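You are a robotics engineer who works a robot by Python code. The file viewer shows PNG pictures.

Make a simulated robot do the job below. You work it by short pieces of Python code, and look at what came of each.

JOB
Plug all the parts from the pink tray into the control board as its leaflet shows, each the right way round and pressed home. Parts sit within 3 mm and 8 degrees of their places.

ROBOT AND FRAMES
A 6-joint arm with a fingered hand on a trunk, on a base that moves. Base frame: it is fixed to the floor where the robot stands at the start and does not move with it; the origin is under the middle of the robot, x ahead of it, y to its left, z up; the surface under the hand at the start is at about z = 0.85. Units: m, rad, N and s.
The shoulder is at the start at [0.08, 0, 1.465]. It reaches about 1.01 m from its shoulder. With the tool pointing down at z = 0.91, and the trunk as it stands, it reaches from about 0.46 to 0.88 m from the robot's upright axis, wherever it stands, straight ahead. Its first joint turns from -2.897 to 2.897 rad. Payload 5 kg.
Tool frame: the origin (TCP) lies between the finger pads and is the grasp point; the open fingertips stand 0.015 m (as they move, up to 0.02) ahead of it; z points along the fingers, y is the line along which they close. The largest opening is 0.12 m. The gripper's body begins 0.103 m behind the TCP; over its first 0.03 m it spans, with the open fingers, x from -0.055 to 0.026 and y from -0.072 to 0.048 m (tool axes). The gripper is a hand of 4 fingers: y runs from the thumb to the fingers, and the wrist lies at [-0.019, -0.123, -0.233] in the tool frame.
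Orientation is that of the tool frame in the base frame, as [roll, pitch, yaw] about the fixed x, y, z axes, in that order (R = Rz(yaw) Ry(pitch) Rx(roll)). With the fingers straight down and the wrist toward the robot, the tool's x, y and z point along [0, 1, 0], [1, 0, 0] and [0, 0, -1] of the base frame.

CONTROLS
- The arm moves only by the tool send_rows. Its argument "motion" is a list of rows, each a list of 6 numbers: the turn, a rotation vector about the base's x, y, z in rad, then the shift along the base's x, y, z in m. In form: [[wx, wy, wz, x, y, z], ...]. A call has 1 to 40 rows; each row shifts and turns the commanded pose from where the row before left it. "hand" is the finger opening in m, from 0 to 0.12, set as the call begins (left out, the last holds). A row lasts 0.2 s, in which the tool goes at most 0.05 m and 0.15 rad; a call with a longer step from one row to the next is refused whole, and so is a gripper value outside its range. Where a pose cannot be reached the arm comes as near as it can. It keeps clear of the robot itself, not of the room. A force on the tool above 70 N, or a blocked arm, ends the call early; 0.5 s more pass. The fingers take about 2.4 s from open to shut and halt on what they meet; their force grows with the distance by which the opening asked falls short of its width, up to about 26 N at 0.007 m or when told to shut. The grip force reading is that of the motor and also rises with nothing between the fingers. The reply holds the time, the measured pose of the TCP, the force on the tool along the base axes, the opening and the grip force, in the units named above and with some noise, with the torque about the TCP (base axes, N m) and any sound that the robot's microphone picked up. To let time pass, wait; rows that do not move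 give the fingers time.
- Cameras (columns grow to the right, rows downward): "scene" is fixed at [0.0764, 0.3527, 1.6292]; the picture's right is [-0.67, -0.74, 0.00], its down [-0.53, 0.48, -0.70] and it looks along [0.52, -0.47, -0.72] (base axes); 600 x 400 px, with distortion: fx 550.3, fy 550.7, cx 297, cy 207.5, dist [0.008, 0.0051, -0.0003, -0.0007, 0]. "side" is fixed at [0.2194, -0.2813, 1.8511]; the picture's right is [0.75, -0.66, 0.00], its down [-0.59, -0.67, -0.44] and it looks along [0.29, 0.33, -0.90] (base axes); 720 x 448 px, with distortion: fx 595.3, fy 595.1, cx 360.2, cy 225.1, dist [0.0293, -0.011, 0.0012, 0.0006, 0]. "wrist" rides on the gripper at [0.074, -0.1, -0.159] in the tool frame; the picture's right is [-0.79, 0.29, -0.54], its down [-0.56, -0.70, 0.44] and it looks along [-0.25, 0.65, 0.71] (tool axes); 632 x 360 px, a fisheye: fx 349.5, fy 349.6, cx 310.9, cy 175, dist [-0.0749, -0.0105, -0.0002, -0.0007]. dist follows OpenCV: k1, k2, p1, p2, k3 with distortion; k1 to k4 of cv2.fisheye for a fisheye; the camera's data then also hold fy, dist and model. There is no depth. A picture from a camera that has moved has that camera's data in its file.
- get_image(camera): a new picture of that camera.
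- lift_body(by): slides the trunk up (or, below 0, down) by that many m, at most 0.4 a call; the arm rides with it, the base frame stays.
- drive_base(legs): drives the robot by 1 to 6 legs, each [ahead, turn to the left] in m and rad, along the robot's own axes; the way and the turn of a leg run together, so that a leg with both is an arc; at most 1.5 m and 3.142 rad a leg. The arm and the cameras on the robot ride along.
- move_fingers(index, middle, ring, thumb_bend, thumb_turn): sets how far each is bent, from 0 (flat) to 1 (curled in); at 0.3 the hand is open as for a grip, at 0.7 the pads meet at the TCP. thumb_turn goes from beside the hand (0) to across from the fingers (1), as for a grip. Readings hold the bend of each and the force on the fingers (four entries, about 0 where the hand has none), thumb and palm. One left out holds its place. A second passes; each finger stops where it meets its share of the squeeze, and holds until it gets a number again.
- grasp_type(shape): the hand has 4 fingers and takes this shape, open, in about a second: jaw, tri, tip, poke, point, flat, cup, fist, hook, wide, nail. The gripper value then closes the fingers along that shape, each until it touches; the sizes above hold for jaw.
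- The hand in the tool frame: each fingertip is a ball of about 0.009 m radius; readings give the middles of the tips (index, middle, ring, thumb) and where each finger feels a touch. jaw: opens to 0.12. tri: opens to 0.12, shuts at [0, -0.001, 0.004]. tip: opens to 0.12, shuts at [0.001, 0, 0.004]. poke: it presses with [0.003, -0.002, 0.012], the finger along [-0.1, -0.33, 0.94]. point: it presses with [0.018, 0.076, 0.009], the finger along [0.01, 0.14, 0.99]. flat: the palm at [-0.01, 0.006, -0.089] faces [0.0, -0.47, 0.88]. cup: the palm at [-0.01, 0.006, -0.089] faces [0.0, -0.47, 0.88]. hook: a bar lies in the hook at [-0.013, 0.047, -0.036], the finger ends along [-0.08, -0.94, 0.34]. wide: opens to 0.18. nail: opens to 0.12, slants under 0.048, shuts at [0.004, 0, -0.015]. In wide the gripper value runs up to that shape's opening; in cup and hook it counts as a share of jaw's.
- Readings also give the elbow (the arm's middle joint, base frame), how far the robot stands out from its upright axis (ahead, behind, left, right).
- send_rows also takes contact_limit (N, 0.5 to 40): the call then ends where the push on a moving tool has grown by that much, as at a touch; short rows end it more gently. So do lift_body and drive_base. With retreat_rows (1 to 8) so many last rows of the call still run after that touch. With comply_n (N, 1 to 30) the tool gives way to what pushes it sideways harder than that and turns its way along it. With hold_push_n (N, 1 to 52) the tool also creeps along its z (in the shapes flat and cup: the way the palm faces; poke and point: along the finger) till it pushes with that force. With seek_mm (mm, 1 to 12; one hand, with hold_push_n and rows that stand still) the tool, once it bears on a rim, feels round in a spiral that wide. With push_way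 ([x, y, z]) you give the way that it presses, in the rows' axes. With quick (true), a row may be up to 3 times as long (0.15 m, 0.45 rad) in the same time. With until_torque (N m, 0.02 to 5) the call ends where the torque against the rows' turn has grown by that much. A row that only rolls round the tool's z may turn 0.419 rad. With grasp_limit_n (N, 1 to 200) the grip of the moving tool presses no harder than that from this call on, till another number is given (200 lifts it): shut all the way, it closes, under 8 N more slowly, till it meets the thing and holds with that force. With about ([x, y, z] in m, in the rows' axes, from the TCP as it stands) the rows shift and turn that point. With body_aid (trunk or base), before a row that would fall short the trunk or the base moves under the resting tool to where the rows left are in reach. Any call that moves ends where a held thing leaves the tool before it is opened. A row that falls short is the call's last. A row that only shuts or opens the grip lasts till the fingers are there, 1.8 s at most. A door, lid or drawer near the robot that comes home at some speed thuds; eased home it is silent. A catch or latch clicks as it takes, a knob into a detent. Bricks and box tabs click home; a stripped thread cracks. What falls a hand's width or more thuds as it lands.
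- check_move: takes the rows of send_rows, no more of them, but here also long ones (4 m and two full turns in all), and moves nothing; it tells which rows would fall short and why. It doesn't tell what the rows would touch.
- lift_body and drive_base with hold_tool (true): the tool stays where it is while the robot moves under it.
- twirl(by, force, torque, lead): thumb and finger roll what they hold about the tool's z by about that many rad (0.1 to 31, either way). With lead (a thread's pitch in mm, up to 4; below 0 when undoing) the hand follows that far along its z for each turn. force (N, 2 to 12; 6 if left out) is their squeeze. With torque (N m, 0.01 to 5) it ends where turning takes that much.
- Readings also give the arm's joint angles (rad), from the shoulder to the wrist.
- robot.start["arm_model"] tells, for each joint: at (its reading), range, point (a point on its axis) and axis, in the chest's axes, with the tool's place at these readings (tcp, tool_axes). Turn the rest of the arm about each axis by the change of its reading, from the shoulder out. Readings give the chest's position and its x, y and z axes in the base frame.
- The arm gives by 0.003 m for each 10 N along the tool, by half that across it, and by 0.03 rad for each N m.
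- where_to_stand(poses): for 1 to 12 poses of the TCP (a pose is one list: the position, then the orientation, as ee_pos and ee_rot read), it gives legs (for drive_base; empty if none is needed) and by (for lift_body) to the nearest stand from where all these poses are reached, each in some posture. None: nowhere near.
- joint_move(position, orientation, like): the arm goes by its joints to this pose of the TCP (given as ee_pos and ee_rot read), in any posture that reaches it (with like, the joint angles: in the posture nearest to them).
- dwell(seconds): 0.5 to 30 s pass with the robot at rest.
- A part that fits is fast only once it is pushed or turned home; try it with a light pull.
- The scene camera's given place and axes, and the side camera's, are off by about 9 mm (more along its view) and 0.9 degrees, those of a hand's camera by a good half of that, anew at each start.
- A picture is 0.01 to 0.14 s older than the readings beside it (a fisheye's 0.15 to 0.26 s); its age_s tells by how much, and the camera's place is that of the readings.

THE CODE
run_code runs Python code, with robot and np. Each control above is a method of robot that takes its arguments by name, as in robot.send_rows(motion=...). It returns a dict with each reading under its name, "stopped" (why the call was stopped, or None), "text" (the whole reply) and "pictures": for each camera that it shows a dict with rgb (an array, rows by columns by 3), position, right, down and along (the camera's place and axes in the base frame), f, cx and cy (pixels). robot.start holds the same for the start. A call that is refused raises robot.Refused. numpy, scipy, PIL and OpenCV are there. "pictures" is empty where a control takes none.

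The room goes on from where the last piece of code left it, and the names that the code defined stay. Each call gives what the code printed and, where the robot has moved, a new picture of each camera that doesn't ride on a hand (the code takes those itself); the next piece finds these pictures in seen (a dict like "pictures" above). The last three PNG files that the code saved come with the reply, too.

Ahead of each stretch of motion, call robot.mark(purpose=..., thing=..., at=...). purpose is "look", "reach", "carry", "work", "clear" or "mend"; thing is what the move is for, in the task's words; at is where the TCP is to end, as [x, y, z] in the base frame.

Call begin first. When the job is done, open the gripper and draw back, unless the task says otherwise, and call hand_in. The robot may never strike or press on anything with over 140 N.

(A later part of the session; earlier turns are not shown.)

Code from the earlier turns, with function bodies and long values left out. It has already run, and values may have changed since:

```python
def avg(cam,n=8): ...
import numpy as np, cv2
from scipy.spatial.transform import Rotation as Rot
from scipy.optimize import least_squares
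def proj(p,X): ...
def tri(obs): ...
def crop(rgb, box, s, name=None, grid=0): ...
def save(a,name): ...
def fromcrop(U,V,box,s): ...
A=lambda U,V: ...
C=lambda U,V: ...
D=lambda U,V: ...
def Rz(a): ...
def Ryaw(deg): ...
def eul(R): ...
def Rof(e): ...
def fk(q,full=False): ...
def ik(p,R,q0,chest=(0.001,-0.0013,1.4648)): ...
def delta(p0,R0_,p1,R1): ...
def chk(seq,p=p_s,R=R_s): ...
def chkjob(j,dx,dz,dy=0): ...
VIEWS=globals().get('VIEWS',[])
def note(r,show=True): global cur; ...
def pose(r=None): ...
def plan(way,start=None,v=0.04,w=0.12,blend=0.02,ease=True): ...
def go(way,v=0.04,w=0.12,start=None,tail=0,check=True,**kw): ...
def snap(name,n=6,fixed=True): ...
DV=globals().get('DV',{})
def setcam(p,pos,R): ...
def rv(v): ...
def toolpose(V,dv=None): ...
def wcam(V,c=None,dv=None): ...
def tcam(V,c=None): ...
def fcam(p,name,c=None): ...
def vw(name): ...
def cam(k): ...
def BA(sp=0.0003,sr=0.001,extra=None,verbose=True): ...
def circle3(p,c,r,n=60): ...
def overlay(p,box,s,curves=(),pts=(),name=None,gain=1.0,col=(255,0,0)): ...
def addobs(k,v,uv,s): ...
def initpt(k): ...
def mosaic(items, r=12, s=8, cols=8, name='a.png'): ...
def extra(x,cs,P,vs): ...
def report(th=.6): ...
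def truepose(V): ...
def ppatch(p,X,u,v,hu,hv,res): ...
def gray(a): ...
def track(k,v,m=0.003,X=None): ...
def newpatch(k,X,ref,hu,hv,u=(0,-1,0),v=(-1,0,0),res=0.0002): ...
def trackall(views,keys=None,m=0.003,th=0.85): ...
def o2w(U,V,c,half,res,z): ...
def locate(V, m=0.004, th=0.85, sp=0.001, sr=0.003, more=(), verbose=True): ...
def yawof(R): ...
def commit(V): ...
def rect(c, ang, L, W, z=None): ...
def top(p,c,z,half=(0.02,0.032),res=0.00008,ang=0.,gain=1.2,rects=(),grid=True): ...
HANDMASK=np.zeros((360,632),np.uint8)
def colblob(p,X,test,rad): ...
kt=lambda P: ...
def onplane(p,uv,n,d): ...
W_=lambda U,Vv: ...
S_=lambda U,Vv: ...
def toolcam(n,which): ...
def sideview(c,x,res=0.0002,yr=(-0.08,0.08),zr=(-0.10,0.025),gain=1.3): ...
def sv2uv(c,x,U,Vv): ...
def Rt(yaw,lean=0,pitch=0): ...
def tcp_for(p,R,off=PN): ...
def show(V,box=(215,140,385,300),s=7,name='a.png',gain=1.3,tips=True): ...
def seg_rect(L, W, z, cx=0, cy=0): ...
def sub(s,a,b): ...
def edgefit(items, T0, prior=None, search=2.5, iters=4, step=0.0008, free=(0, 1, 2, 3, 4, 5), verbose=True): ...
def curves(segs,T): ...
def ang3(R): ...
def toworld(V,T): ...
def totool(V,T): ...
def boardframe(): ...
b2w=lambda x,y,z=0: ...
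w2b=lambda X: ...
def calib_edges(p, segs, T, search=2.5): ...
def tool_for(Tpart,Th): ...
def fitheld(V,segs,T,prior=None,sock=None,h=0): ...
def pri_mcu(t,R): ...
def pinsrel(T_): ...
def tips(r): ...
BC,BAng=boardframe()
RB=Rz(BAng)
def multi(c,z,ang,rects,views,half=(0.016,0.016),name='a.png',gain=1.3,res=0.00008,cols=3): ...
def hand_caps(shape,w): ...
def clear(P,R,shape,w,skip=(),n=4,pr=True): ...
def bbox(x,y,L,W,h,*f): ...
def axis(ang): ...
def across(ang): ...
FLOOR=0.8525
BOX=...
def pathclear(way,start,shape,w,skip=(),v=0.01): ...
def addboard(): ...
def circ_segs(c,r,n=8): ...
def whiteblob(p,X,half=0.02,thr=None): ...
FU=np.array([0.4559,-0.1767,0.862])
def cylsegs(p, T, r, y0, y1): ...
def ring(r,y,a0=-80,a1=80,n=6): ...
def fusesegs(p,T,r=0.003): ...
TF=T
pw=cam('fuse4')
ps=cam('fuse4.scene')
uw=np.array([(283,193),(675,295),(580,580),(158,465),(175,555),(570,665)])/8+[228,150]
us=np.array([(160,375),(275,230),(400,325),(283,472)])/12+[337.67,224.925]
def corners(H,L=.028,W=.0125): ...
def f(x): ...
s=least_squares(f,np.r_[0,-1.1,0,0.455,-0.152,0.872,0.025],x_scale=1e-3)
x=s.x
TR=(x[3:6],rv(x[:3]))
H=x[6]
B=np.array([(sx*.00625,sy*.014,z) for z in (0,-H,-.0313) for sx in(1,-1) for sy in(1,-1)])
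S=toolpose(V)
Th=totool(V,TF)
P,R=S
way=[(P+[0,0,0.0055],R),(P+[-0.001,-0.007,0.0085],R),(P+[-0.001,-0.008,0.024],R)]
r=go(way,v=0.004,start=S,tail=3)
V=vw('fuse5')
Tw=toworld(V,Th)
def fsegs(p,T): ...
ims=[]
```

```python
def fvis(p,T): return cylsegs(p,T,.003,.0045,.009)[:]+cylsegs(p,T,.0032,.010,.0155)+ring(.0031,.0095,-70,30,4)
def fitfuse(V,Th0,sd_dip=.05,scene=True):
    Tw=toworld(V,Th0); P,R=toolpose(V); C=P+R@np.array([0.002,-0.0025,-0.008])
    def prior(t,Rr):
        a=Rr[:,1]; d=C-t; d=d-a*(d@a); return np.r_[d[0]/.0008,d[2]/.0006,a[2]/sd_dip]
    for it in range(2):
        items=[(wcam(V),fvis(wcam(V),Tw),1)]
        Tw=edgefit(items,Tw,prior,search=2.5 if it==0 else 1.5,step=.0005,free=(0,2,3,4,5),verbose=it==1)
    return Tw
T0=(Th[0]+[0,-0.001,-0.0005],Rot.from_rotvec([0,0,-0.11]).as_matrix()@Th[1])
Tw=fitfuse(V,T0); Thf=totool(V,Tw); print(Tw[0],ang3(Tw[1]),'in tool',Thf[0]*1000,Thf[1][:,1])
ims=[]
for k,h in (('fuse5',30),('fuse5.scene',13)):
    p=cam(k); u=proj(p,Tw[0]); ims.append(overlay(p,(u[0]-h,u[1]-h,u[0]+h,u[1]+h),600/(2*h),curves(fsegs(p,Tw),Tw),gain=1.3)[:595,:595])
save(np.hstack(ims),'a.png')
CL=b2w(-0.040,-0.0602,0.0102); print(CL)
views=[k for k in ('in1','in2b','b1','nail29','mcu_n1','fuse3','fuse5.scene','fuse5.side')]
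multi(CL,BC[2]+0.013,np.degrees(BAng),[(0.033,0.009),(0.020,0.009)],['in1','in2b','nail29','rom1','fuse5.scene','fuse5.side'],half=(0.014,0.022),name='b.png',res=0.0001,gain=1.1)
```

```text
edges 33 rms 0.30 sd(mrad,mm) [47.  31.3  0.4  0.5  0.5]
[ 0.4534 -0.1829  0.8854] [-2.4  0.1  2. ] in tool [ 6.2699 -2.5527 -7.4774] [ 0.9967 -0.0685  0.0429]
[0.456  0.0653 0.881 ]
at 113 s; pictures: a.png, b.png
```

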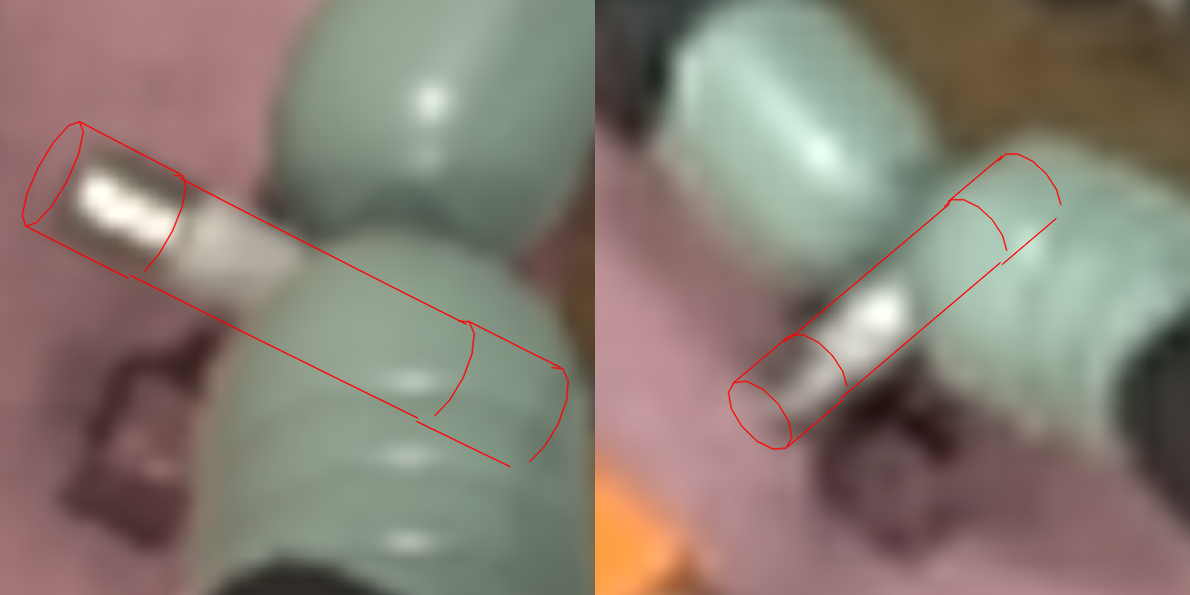

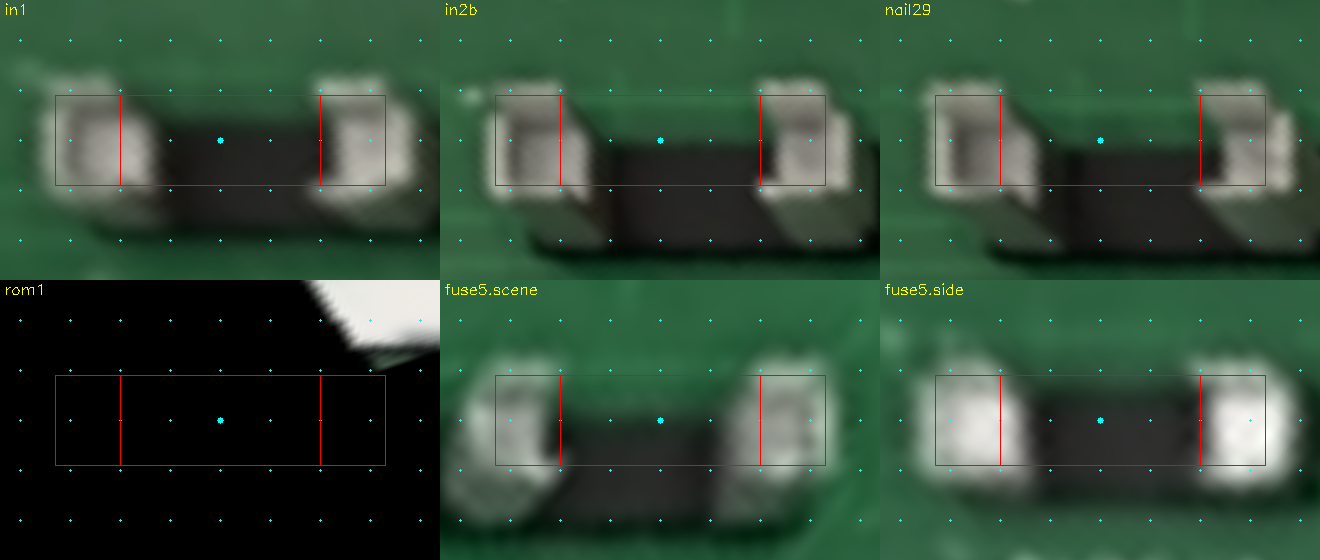

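```python
Thf=(np.array([0.0051,-0.0025,-0.0075]),Rot.from_rotvec([0,0,-0.078]).as_matrix()@Th[1]); print(Thf[1][:,1])
BOX['relA']=(0.468,-0.149,0,0.031,0.033,0.879); BOX['fuse']=(FU[0],FU[1],-2,0.038,0.012,0.8635)
Pg,Rg=tool_for((CL+[0,0,0.0095],RB),Thf); print(Pg,yawof(Rg),ang3(Rg))
S=toolpose(V)
way=[(S[0]+[0,0.006,0.018],S[1]),(np.array([0.457,-0.13,0.903]),Rg),(np.array([0.458,0.03,0.903]),Rg),(Pg+[0,-0.003,0.008],Rg),(Pg,Rg)]
pathclear(way,S,'nail',0.0); clear(Pg-[0,0,0.0095],Rg,'nail',0.0,n=6)
robot.mark(purpose='carry',thing='fuse',at=[float(x) for x in Pg-[0,0,0.0095]])
r=go(way,v=0.028,start=S,tail=4); tips(r)
V=snap('fuse6',16); locate(V); print('aim',Pg)
Tw=toworld(V,Thf); print('fuse-clip mm',(Tw[0]-CL)*1000,ang3(Tw[1]))
ims=[]
for k,h in (('fuse6',40),('fuse6.scene',20)):
    p=cam(k); u=proj(p,Tw[0]); ims.append(np.vstack([crop(p['f32']*1.3,(u[0]-h,u[1]-h,u[0]+h,u[1]+h),600/(2*h))[:595,:595],overlay(p,(u[0]-h,u[1]-h,u[0]+h,u[1]+h),600/(2*h),curves(fsegs(p,Tw),Tw),gain=1.3)[:595,:595]]))
save(np.hstack(ims),'a.png')
```

```text
[ 0.9975 -0.0705  0.0007]
[0.4582 0.06   0.8829] -3.5305280999168747 [-180.    -0.    86.5]
path: least room at [0.4582 0.06   0.8829] [(5.5, 's_fuseR', 'inail'), (8.5, 's_fuseL', 'tnail')]
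[(0.9, 's_fuseR', 'thumb'), (3.1, 's_fuseL', 'thumb'), (6.2, 's_K2', 'index'), (8.0, 'board', 'inail'), (20.6, 's_shaft', 'index'), (27.1, 's_pot', 'index')]
t 116.5 stop None pos [0.4589, 0.0594, 0.8835] rot [3.14, -0.002, 1.498] F [0.3, -0.7, 0.3] M [0.0, -0.03, 0.01] open 0.0001 grip 5.1 ff [4.8, 0.0, 0.0, 0.0, 4.9, 0.0]
   tips [0.0048, 0.0064, -0.0146] [0.0032, -0.012, -0.0173] touch [[0.0029, -0.0004, -0.0089], None, None, [0.0018, -0.0054, -0.0081]] mean [0.16, 0.21, -0.25] heard None
fuse6 marks 18 / 18 rms 0.11 pos [0.4575 0.0595 0.8817] yaw -3.97 | vis-ee [-1.4  0.1 -1.8] [-0.4 -0.5  3.5] | vis-cam [ 0.   0.7  0.6 -1.   0.5  0. ]
aim [0.4582 0.06   0.8829]
fuse-clip mm [-0.6437 -0.513   8.1993] [ 0.  -0.1  0.1]
at 117 s; pictures: scene, side, a.png
```

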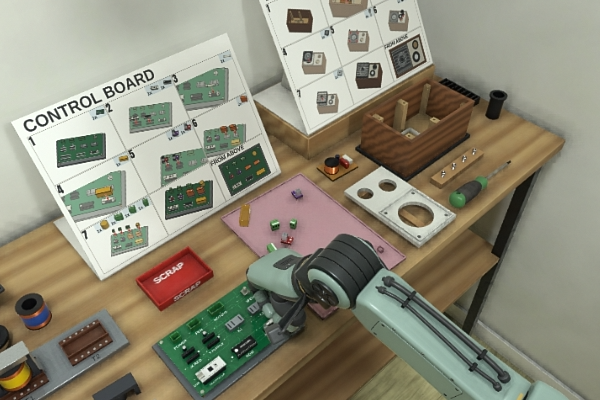

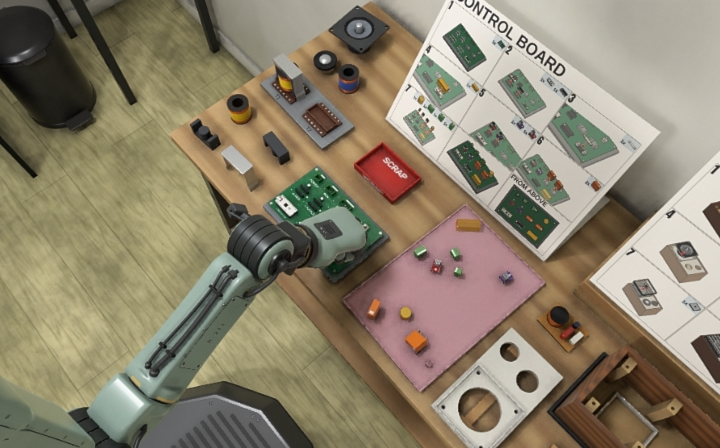

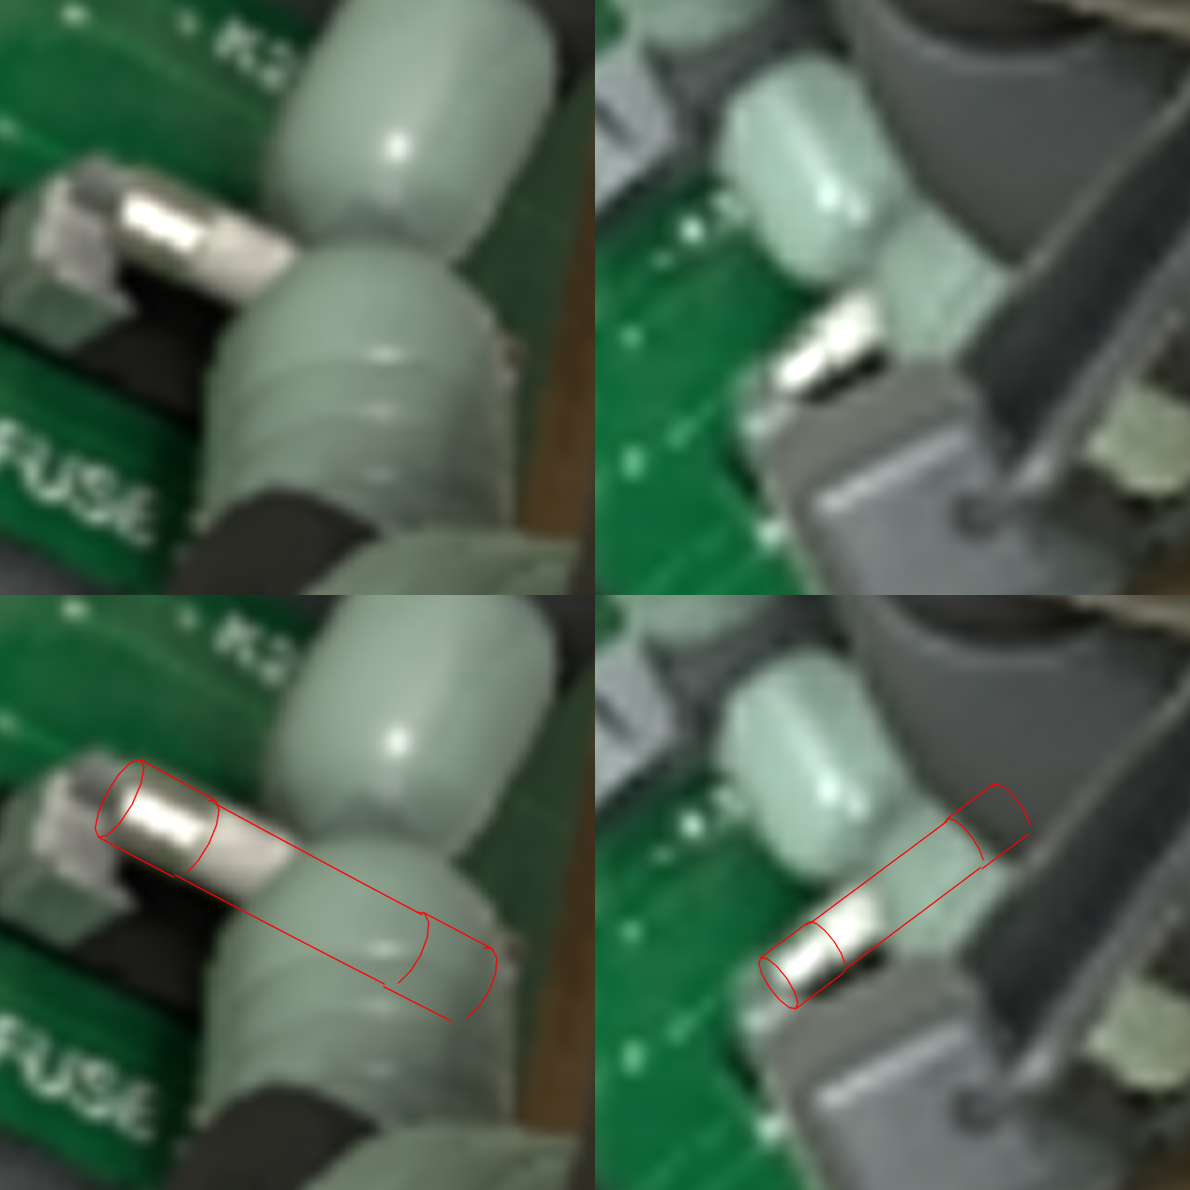

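```python
commit(V)
rows=[[0,0,0,0.0006,0.0007,-0.0005]]+[[0,0,0,0,0,-0.001]]*9+[[0.]*6]*3
r=note(robot.send_rows(motion=rows,contact_limit=3.5)); tips(r)
def lookfuse(name):
    global V,Tw
    V=snap(name,12); locate(V); Tw=toworld(V,Thf); print('fuse-clip mm',(Tw[0]-CL)*1000,ang3(Tw[1]))
    ims=[]
    for k,h in ((name,40),(name+'.scene',20)):
        p=cam(k); u=proj(p,Tw[0]); ims.append(np.vstack([crop(p['f32']*1.3,(u[0]-h,u[1]-h,u[0]+h,u[1]+h),600/(2*h))[:595,:595],overlay(p,(u[0]-h,u[1]-h,u[0]+h,u[1]+h),600/(2*h),curves(fsegs(p,Tw),Tw),gain=1.3)[:595,:595]]))
    save(np.hstack(ims),'a.png')
lookfuse('fuse7')
```

```text
t 119.3 stop None pos [0.4586, 0.0606, 0.8749] rot [3.14, -0.002, 1.498] F [0.1, 0.3, 0.0] M [0.03, -0.01, -0.02] open 0.0001 grip 4.8 ff [8.2, 0.1, 0.0, 0.1, 4.5, 0.0]
   tips [0.0048, 0.0064, -0.0146] [0.0032, -0.012, -0.0173] touch [[0.0029, 0.0001, -0.009], None, None, [0.0018, -0.0046, -0.0092]] mean [0.25, 0.63, 0.41] heard snap
fuse7 marks 18 / 18 rms 0.11 pos [0.4578 0.0609 0.8735] yaw -3.96 | vis-ee [-0.8  0.3 -1.4] [-0.   0.5  3.7] | vis-cam [ 0.3  0.8  0.5 -0.5  1.   0.1]
fuse-clip mm [-0.3874  0.8801  0.0791] [ 0.1 -0.1  0.1]
at 119 s; pictures: scene, side, a.png
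```

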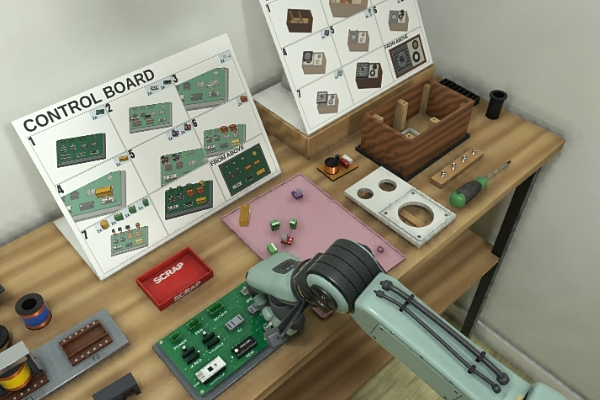

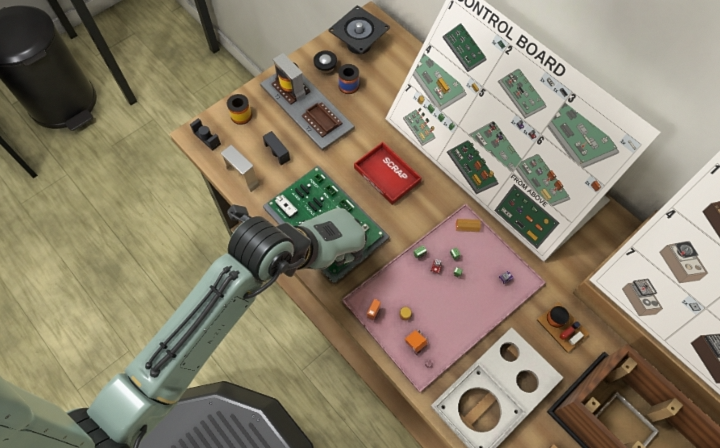

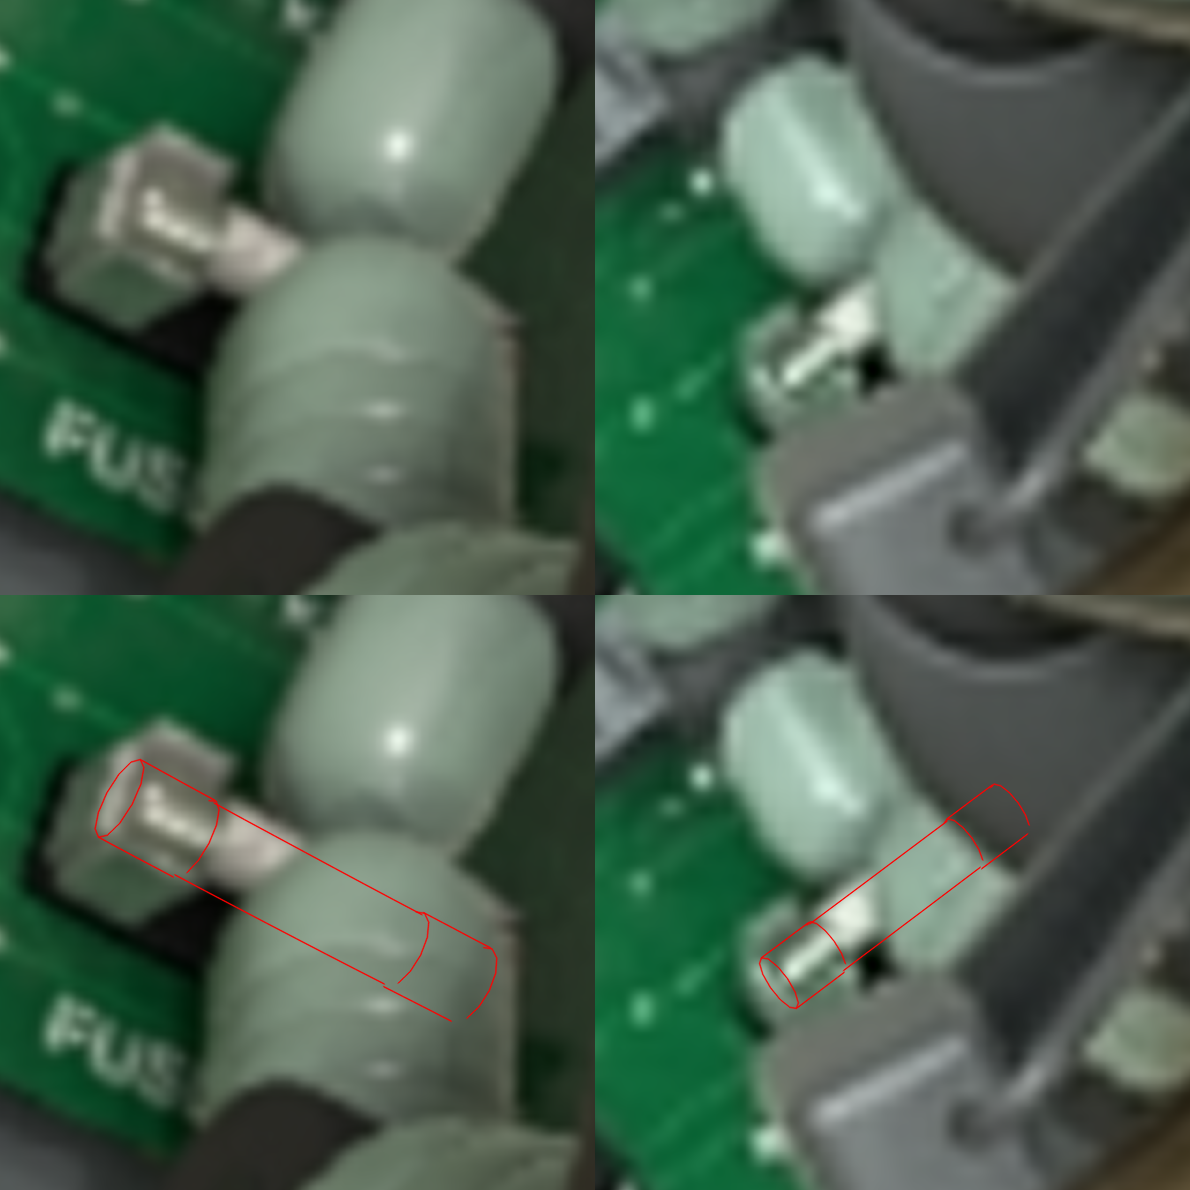

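```python
def seeing(X,margin=25,maxd=0.45):
    out=[]
    for V in VIEWS:
        if V['name'] not in DV: continue
        p=wcam(V); d=np.asarray(X)-p['position']
        if np.dot(d,p['along'])<=0.02: continue
        u=proj(p,X)
        if margin<u[0]<632-margin and margin<u[1]<360-margin and not HANDMASK[int(u[1]),int(u[0])] and np.linalg.norm(d)<maxd: out.append((V['name'],round(float(np.linalg.norm(d)),3),tuple(np.round(u).astype(int).tolist())))
    return out
def thumbs(X,views,half=0.03,name='a.png',cols=3,size=420,gain=1.25,T=None,segs=None):
    ims=[]
    for k in views:
        p=cam(k); u=proj(p,X); L=np.linalg.norm(np.asarray(X)-p['position']); h=half/L*p['f']; box=(u[0]-h,u[1]-h,u[0]+h,u[1]+h)
        im=overlay(p,box,size/(2*h),curves(segs(p) if callable(segs) else segs,T) if segs else (),gain=gain)
        im=np.ascontiguousarray(cv2.resize(np.asarray(im),(size,size))); cv2.putText(im,k,(4,16),0,.55,(255,255,0),1); ims.append(im)
    while len(ims)%cols: ims.append(ims[0]*0)
    save(np.vstack([np.hstack(ims[i:i+cols]) for i in range(0,len(ims),cols)]),name)
XC=np.array([0.688,-0.055,0.862]); print(seeing(XC,12))
thumbs(XC,['fuse7.scene','fuse7.side','rom1','rom2','rom4','fuse1'],0.035)
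```

```text
[('in2', 0.405, (285, 40)), ('in2b', 0.403, (284, 40)), ('mcu_up', 0.386, (281, 23)), ('mcu_pre2', 0.382, (332, 31)), ('mcu_t2', 0.383, (331, 30)), ('mcu_t3', 0.385, (330, 33)), ('mcu_t4', 0.383, (330, 31)), ('mcu_t5', 0.375, (321, 40)), ('nail29', 0.397, (314, 49)), ('rom1', 0.266, (227, 41)), ('rom2', 0.26, (237, 30)), ('rom3', 0.259, (237, 29)), ('rom4', 0.266, (232, 40))]
at 119 s; pictures: a.png
```

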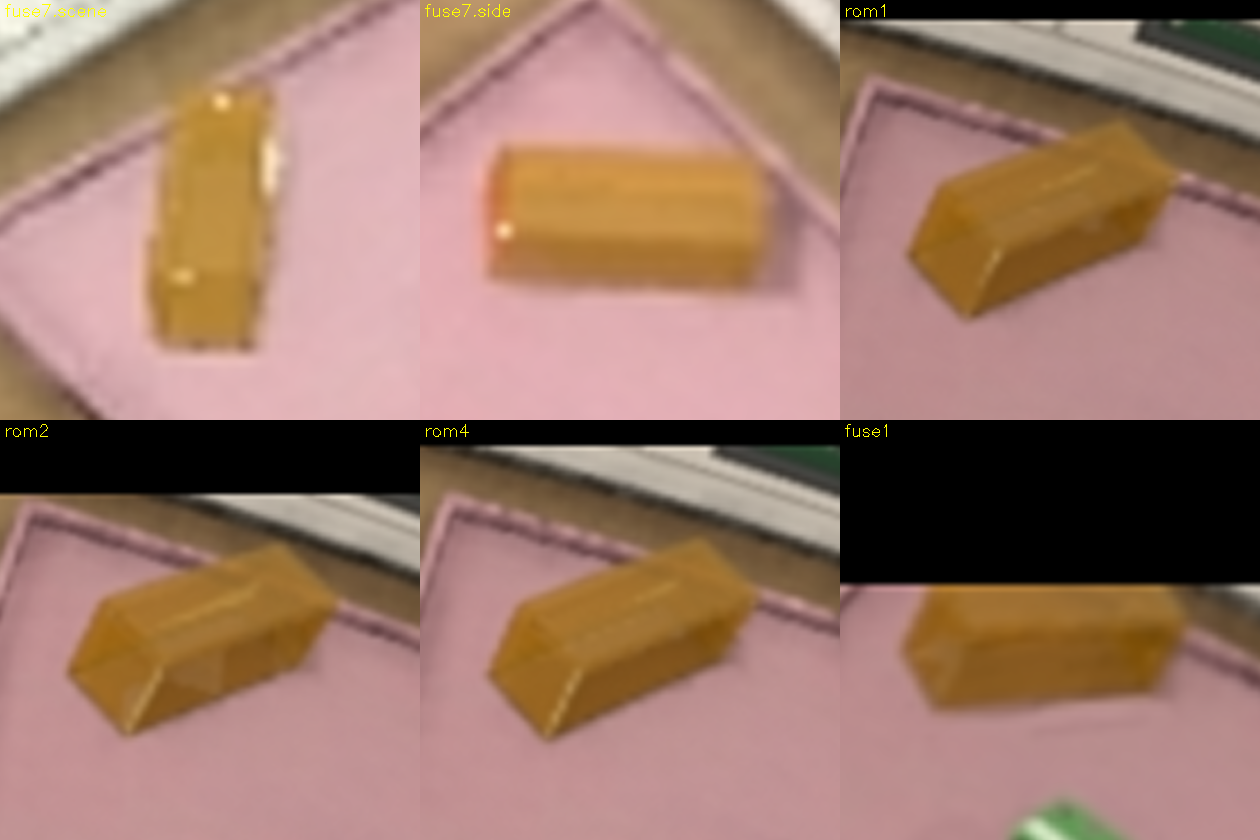

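```python
def th2px(X,k,pts,half,size=420):
    p=cam(k); u=proj(p,X); L=np.linalg.norm(np.asarray(X)-p['position']); h=half/L*p['f']
    return (np.array(pts,float)%size)*(2*h/size)+u-h
def boxedges(p,T,L,W,H,z0=0.,c=(0,0),inner=False,trim=.12,skip_bottom=False):
    # box with its top at z0 (part frame); returns the outline edges seen from p (and the inner ones if asked)
    o=T[1].T@(np.asarray(p['position'])-T[0]); lo=np.array([c[0]-W/2,c[1]-L/2,z0-H]); hi=np.array([c[0]+W/2,c[1]+L/2,z0])
    vis=lambda ax,s:(o[ax]>hi[ax]) if s else (o[ax]<lo[ax]); out=[]
    for ax in range(3):
        a,b=[i for i in range(3) if i!=ax]
        for sa in(0,1):
            for sb in(0,1):
                n=vis(a,sa)+0+vis(b,sb)
                if n==1 or (n==2 and inner):
                    if skip_bottom and b==2 and sb==0: continue
                    A=lo.copy(); A[a]=(lo,hi)[sa][a]; A[b]=(lo,hi)[sb][b]; B=A.copy(); B[ax]=hi[ax]; out.append(sub((A,B),trim,1-trim))
    return out
ob={'rom1':([(1000,250),(940,187),(1122,122),(1175,178),(970,318),(908,256),(1140,243)],[(-1,1,1),(1,1,1),(1,-1,1),(-1,-1,1),(-1,1,0),(1,1,0),(-1,-1,0)]),
    'rom2':([(162,668),(104,602),(283,543),(337,602),(129,736),(68,672),(300,668)],[(-1,1,1),(1,1,1),(1,-1,1),(-1,-1,1),(-1,1,0),(1,1,0),(-1,-1,0)]),
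    'fuse7.side':([(500,147),(765,148),(490,282),(755,287)],[(1,1,1),(1,-1,1),(-1,1,0),(-1,-1,0)]),
    'fuse7.scene':([(178,88),(275,88),(155,350),(255,350)],[(1,-1,1),(-1,-1,1),(1,1,0),(-1,1,0)])}
def f(x):
    R=Rz(x[2]); e=[]
    for k,(pp,cc) in ob.items():
        Q=np.array(cc)*[x[4]/2,x[3]/2,x[5]]; e.append((proj(cam(k),Q@R.T+[x[0],x[1],x[6]])-th2px(XC,k,pp,0.035)).ravel())
    return np.r_[np.concatenate(e),(x[6]-FLOOR)/.001]
s=least_squares(f,[.688,-.055,.8,.042,.015,.016,FLOOR],x_scale=1e-3); x=s.x; print(x,np.degrees(x[2]),np.round(s.fun,1))
TCv=(np.array([x[0],x[1],x[6]+x[5]]),Rz(x[2])); CD=x[3:6].copy()
thumbs(XC,['fuse7.scene','fuse7.side','rom1','rom2','in2b','nail29'],0.035,T=TCv,segs=lambda p:boxedges(p,TCv,*CD,inner=True,trim=0))
```

```text
[ 0.6877 -0.0548  0.8107  0.0424  0.016   0.0162  0.8528] 46.4483644599978 [ 0.3  0.3  0.1 -0.1 -0.1 -0.1  1.1  0.3 -0.7  0.4  0.2  0.1  0.2 -0.2  0.6 -0.5 -0.3  0.1 -0.6  0.6  0.5  0.1 -0.4  0.1  0.   0.4 -0.4 -0.5  0.3 -0.4 -0.1
  0.4  0.1 -0.8 -0.4 -0.4 -0.5  0.1 -0.7  0.3 -0.2 -0.7 -0.4 -0.5  0.3]
at 119 s; pictures: a.png
```

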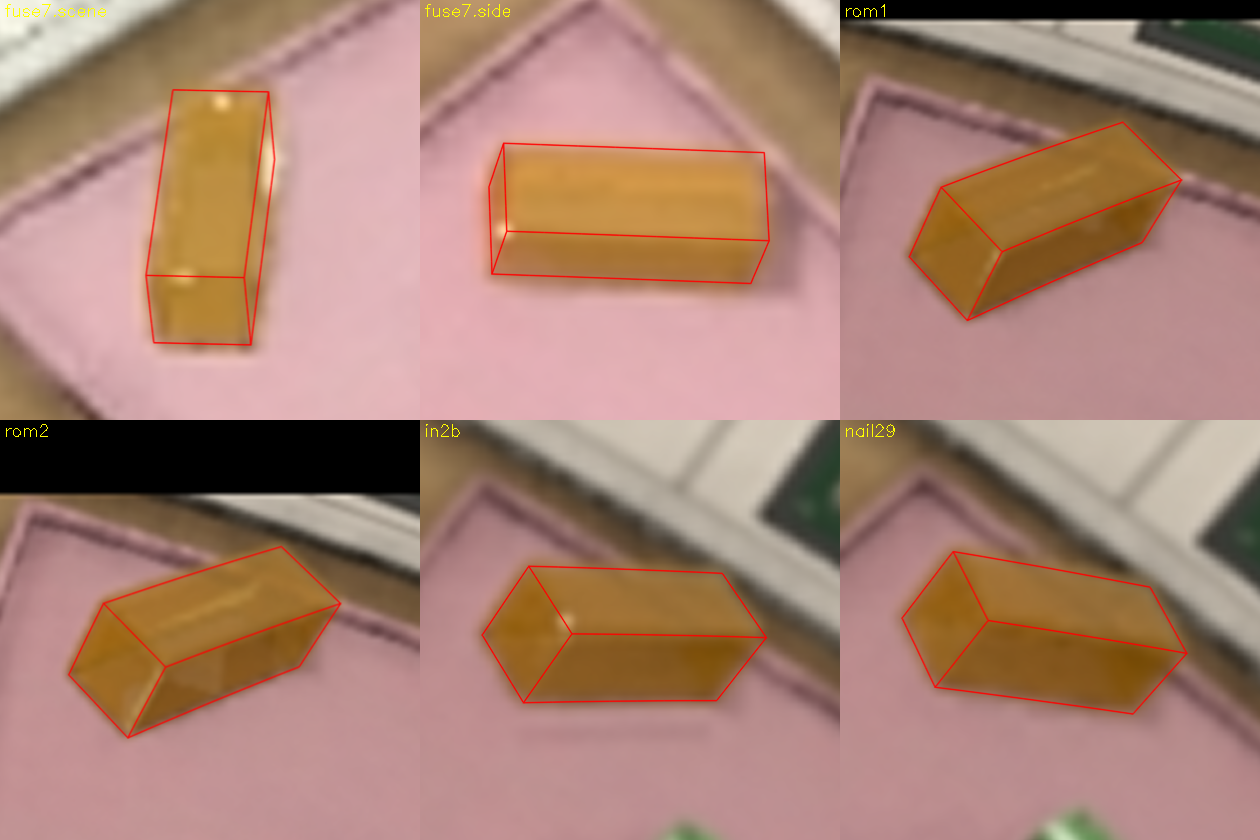

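```python
sc=cam('fuse7.scene'); sd=cam('fuse7.side')
Lc=[tri([(sc,np.array(a)/2),(sd,np.array(b)/1.8)]) for a,b in [((202,559),(695,212)),((561,345),(980,467)),((453,66),(1189,237))]]
for l in Lc: print(l)
A,B,C=[l[0] for l in Lc]; LN=np.cross(B-A,C-B); LN/=np.linalg.norm(LN); LN*=np.sign(-LN[0]); LP=B; print(LN,np.degrees(np.arccos(LN[2])))
def leaf(P,R,shape,w):
    pts,rad,nm=hand_caps(shape,w)
    ex=np.array([[-.014,.06,-.085],[-.036,.055,-.09],[.008,.06,-.085],[-.045,.03,-.12],[-.04,-.04,-.13]]); pts=np.r_[pts,ex]; rad=np.r_[rad,[.013]*5]; nm=nm+['knuckle']*5
    d=(pts@R.T+P-LP)@LN-rad; i=d.argmin(); print('leaflet',round(d[i]*1000,1),nm[i]); return d[i]
BOX['cover']=(TCv[0][0],TCv[0][1],46.4,0.0424,0.016,0.869)
Rc=Rt(46.4); Pc=tcp_for(TCv[0],Rc,np.array([0.002,-0.0012,-0.0092])); print(Pc)
clear(Pc,Rc,'nail',0.025,n=6); leaf(Pc,Rc,'nail',0.025)
S=toolpose(vw('fuse7'))
way=[(S[0]+[0,0,0.016],S[1]),(S[0]+[0.02,-0.01,0.035],S[1]),(Pc+[-0.03,0.015,0.05],Rt(40)),(Pc+[0,0,0.024],Rc)]
print(robot.check_move(motion=plan(way+[(Pc,Rc)],S,0.035,0.12))['text']); pathclear(way,S,'nail',0.025)
```

```text
(array([0.7393, 0.2249, 0.8526]), [array([-0.38, -0.27]), array([-0.13,  0.38])])
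(array([ 0.7433, -0.1931,  0.8517]), [array([-0.65, -0.48]), array([-0.39,  0.86])])
(array([ 0.8918, -0.1929,  1.1112]), [array([-0.27, -0.26]), array([-0.19,  0.46])])
[-0.8679 -0.0095  0.4966] 60.22357181203425
[ 0.69   -0.0553  0.8598]
[(4.5, 'cover', 'thumb'), (12.5, 't3', 'thumb'), (12.6, 'floor', 'inail'), (13.8, 'rimF', 'index'), (14.8, 'rimL', 'index'), (35.2, 't2', 'thumb')]
leaflet 15.0 ring
every row is in reach
fingertips at the last pose, as now bent (base frame): [[0.693, -0.048, 0.874], [0.698, -0.066, 0.928], [0.712, -0.083, 0.936], [0.682, -0.063, 0.877]]
path: least room at [0.4578 0.0609 0.8832] [(10.8, 's_fuseL', 'tnail'), (11.7, 's_fuseR', 'tnail')]
at 119 s; pictures: scene, side
```

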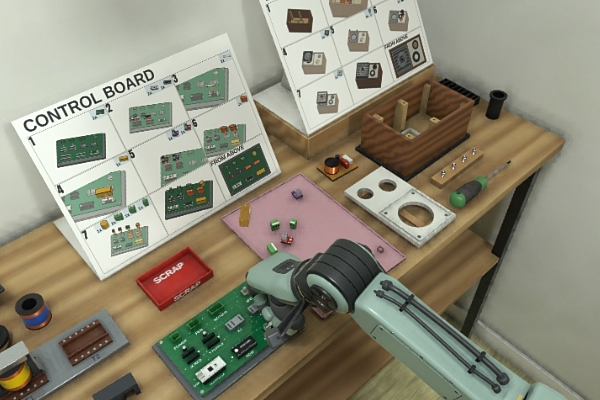

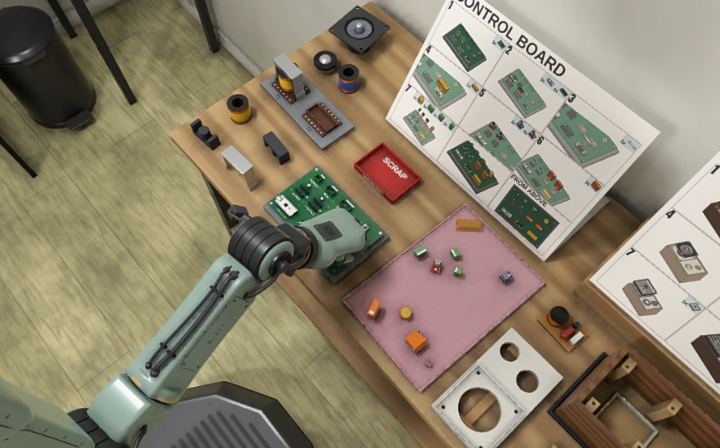

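```python
for n in ('rom3','rom5','b1','b9','fuse1'): print(n,vw(n)['r']['opening'],vw(n)['r']['fingertips'][0],vw(n)['r']['fingertips'][3])
Pc=tcp_for(TCv[0],Rc,np.array([0.002,-0.0012,-0.0092]))
S=toolpose(vw('fuse7')); P1=S[0]+[0,0,0.014]
robot.mark(purpose='clear',thing='fuse',at=[float(x) for x in P1])
r=note(robot.send_rows(motion=[[0.]*6,[0,0,0,0,0,0.005],[0,0,0,0,0,0.009]],hand=0.022))
way=[(S[0]+[0.02,-0.01,0.033],S[1]),(Pc+[-0.03,0.012,0.042],Rt(40)),(Pc+[0,0,0.014],Rc)]
robot.mark(purpose='reach',thing='fuse cover',at=[float(x) for x in Pc])
r=go(way,v=0.032,start=(P1,S[1]),tail=4)
V=snap('cov1',10); locate(V); print('aim',Pc+[0,0,0.014]); show(V,(0,0,632,360),2,'a.png',gain=1.0)
thumbs(CL,['cov1.scene','cov1.side'],0.03,'b.png',cols=2)
```

```text
rom3 0.0088 [0.0048, 0.0114, -0.0144] [0.0029, -0.0173, -0.0161]
rom5 0.0088 [0.0048, 0.0114, -0.0144] [0.0029, -0.0173, -0.0161]
b1 0.0106 [0.0048, 0.0139, -0.0141] [0.0036, -0.0176, -0.0156]
b9 0.0104 [0.0048, 0.0146, -0.0141] [0.0033, -0.0174, -0.0169]
fuse1 0.0205 [0.0039, 0.02, -0.0148] [0.0026, -0.0207, -0.0159]
t 121.4 stop None pos [0.4599, 0.0607, 0.8894] rot [3.14, -0.002, 1.498] F [0.1, -0.6, 0.0] M [0.03, -0.01, -0.01] open 0.0217 grip 0.0 ff [0.0, 0.0, 0.0, 0.0, 0.0, 0.1]
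t 124.3 stop None pos [0.6921, -0.0556, 0.8735] rot [-3.14, 0.001, 2.383] F [-1.2, 0.1, 0.1] M [-0.03, -0.01, 0.02] open 0.0218 grip 0.0 ff [0.1, 0.0, 0.0, 0.0, 0.0, 0.0]
cov1 marks 7 / 7 rms 0.21 pos [ 0.6903 -0.0544  0.8726] yaw 46.71 | vis-ee [-1.8  1.2 -0.9] [-0.6 -2.7  3.1] | vis-cam [ 0.4 -0.5  0.8 -0.1  2.1 -1.1]
aim [ 0.69   -0.0553  0.8738]
at 124 s; pictures: scene, side, a.png, b.png
```

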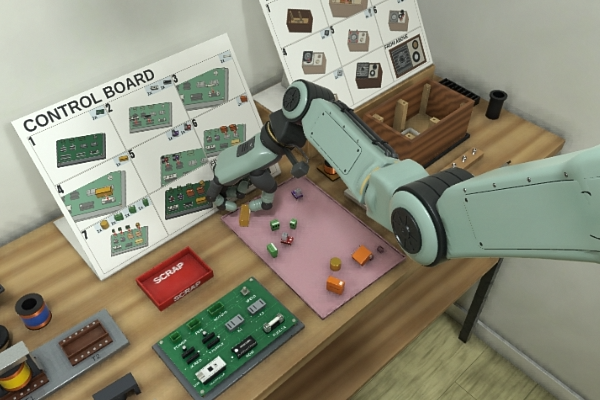

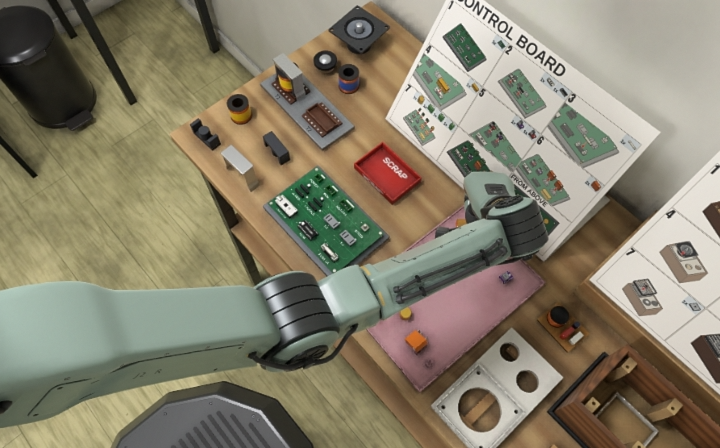

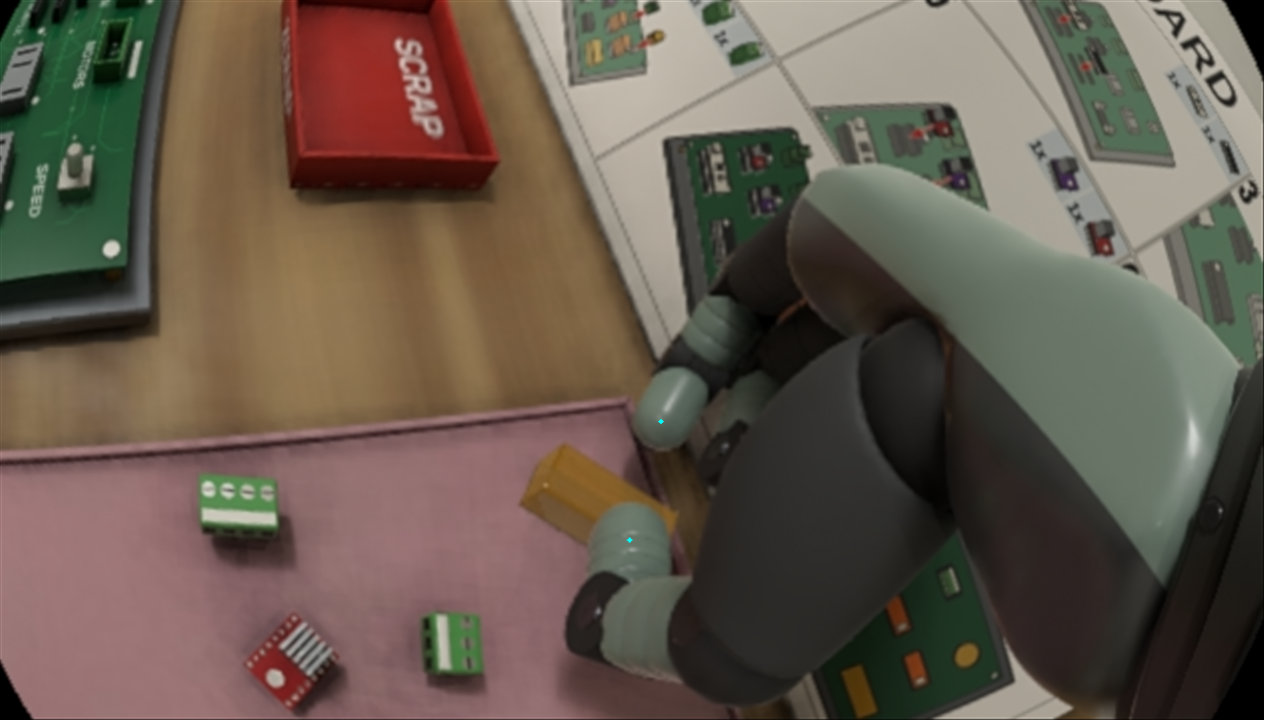

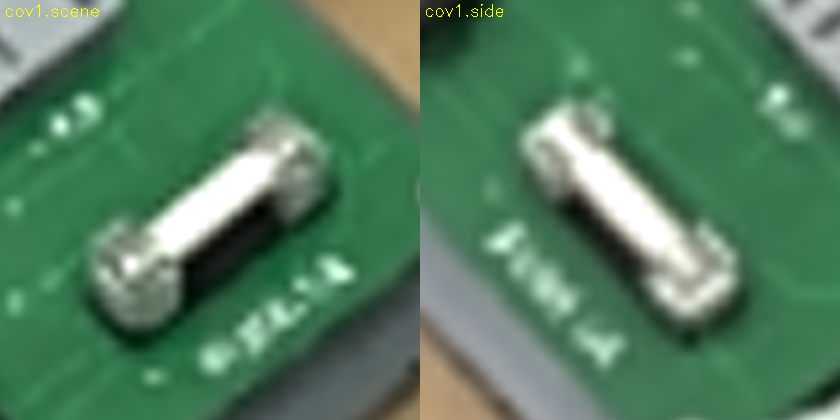

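```python
commit(V)
def unocc(p,V,T,segs,pad=2):
    # drop the pieces of edges that the hand hides (wrist views)
    if p['model']!='fisheye': return segs
    ft=np.array(V['r']['fingertips']); pts,rad,nm=hand_caps(V['r']['shape'],V['r']['opening']); P,R=toolpose(V)
    pts=pts.copy()
    for nme,i in (('index',0),('thumb',3)):
        m=np.array([n==nme for n in nm]); j=np.where(m)[0][0]; pts[m]+=(ft[i]-pts[j])*np.linspace(1,0,m.sum())[:,None]
    keep=[i for i,n in enumerate(nm) if n!='cam']; C=pts[keep]@R.T+P; rad=rad[keep]; o=np.asarray(p['position']); out=[]
    for sg in segs:
        n=max(1,int(np.linalg.norm(sg[1]-sg[0])/0.0024))
        for i in range(n):
            s=sub(sg,i/n,(i+1)/n); ok=True
            for Q in s:
                X=T[1]@Q+T[0]; d=X-o; L=np.linalg.norm(d); d/=L; t=np.clip((C-o)@d,0,L); dist=np.linalg.norm(o+t[:,None]*d-C,axis=1)
                u=proj(p,X)
                if (dist<rad+0.0005*pad).any() or not(3<u[0]<628 and 3<u[1]<356) or u[0]>352 and u[1]>175: ok=False
            if ok: out.append(s+tuple(sg[2:]))
    return out
def items_for(T,segfn,views):
    it=[]
    for k,w in views:
        p=cam(k); sg=segfn(p,T)
        if '.' not in k and k not in('scene','side'): sg=unocc(p,vw(k),T,sg)
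        if sg: it.append((p,sg,w))
    return it
covseg=lambda p,T:boxedges(p,T,*CD,trim=.06)
T=edgefit(items_for(TCv,covseg,[('cov1',1),('rom1',.5),('rom4',.5),('fuse7.side',.5),('fuse7.scene',.5)]),TCv,free=(2,3,4)); print(T[0],ang3(T[1])); TCv=T
thumbs(T[0]-[0,0,.008],['cov1','rom1'],0.032,T=T,segs=lambda p:boxedges(p,T,*CD,trim=0,inner=True),cols=2,size=600)
```

```text
edges 641 rms 0.26 sd(mrad,mm) [2.9 0.  0. ]
[ 0.6871 -0.0545  0.869 ] [ 0.   0.  46.6]
at 124 s; pictures: a.png
```

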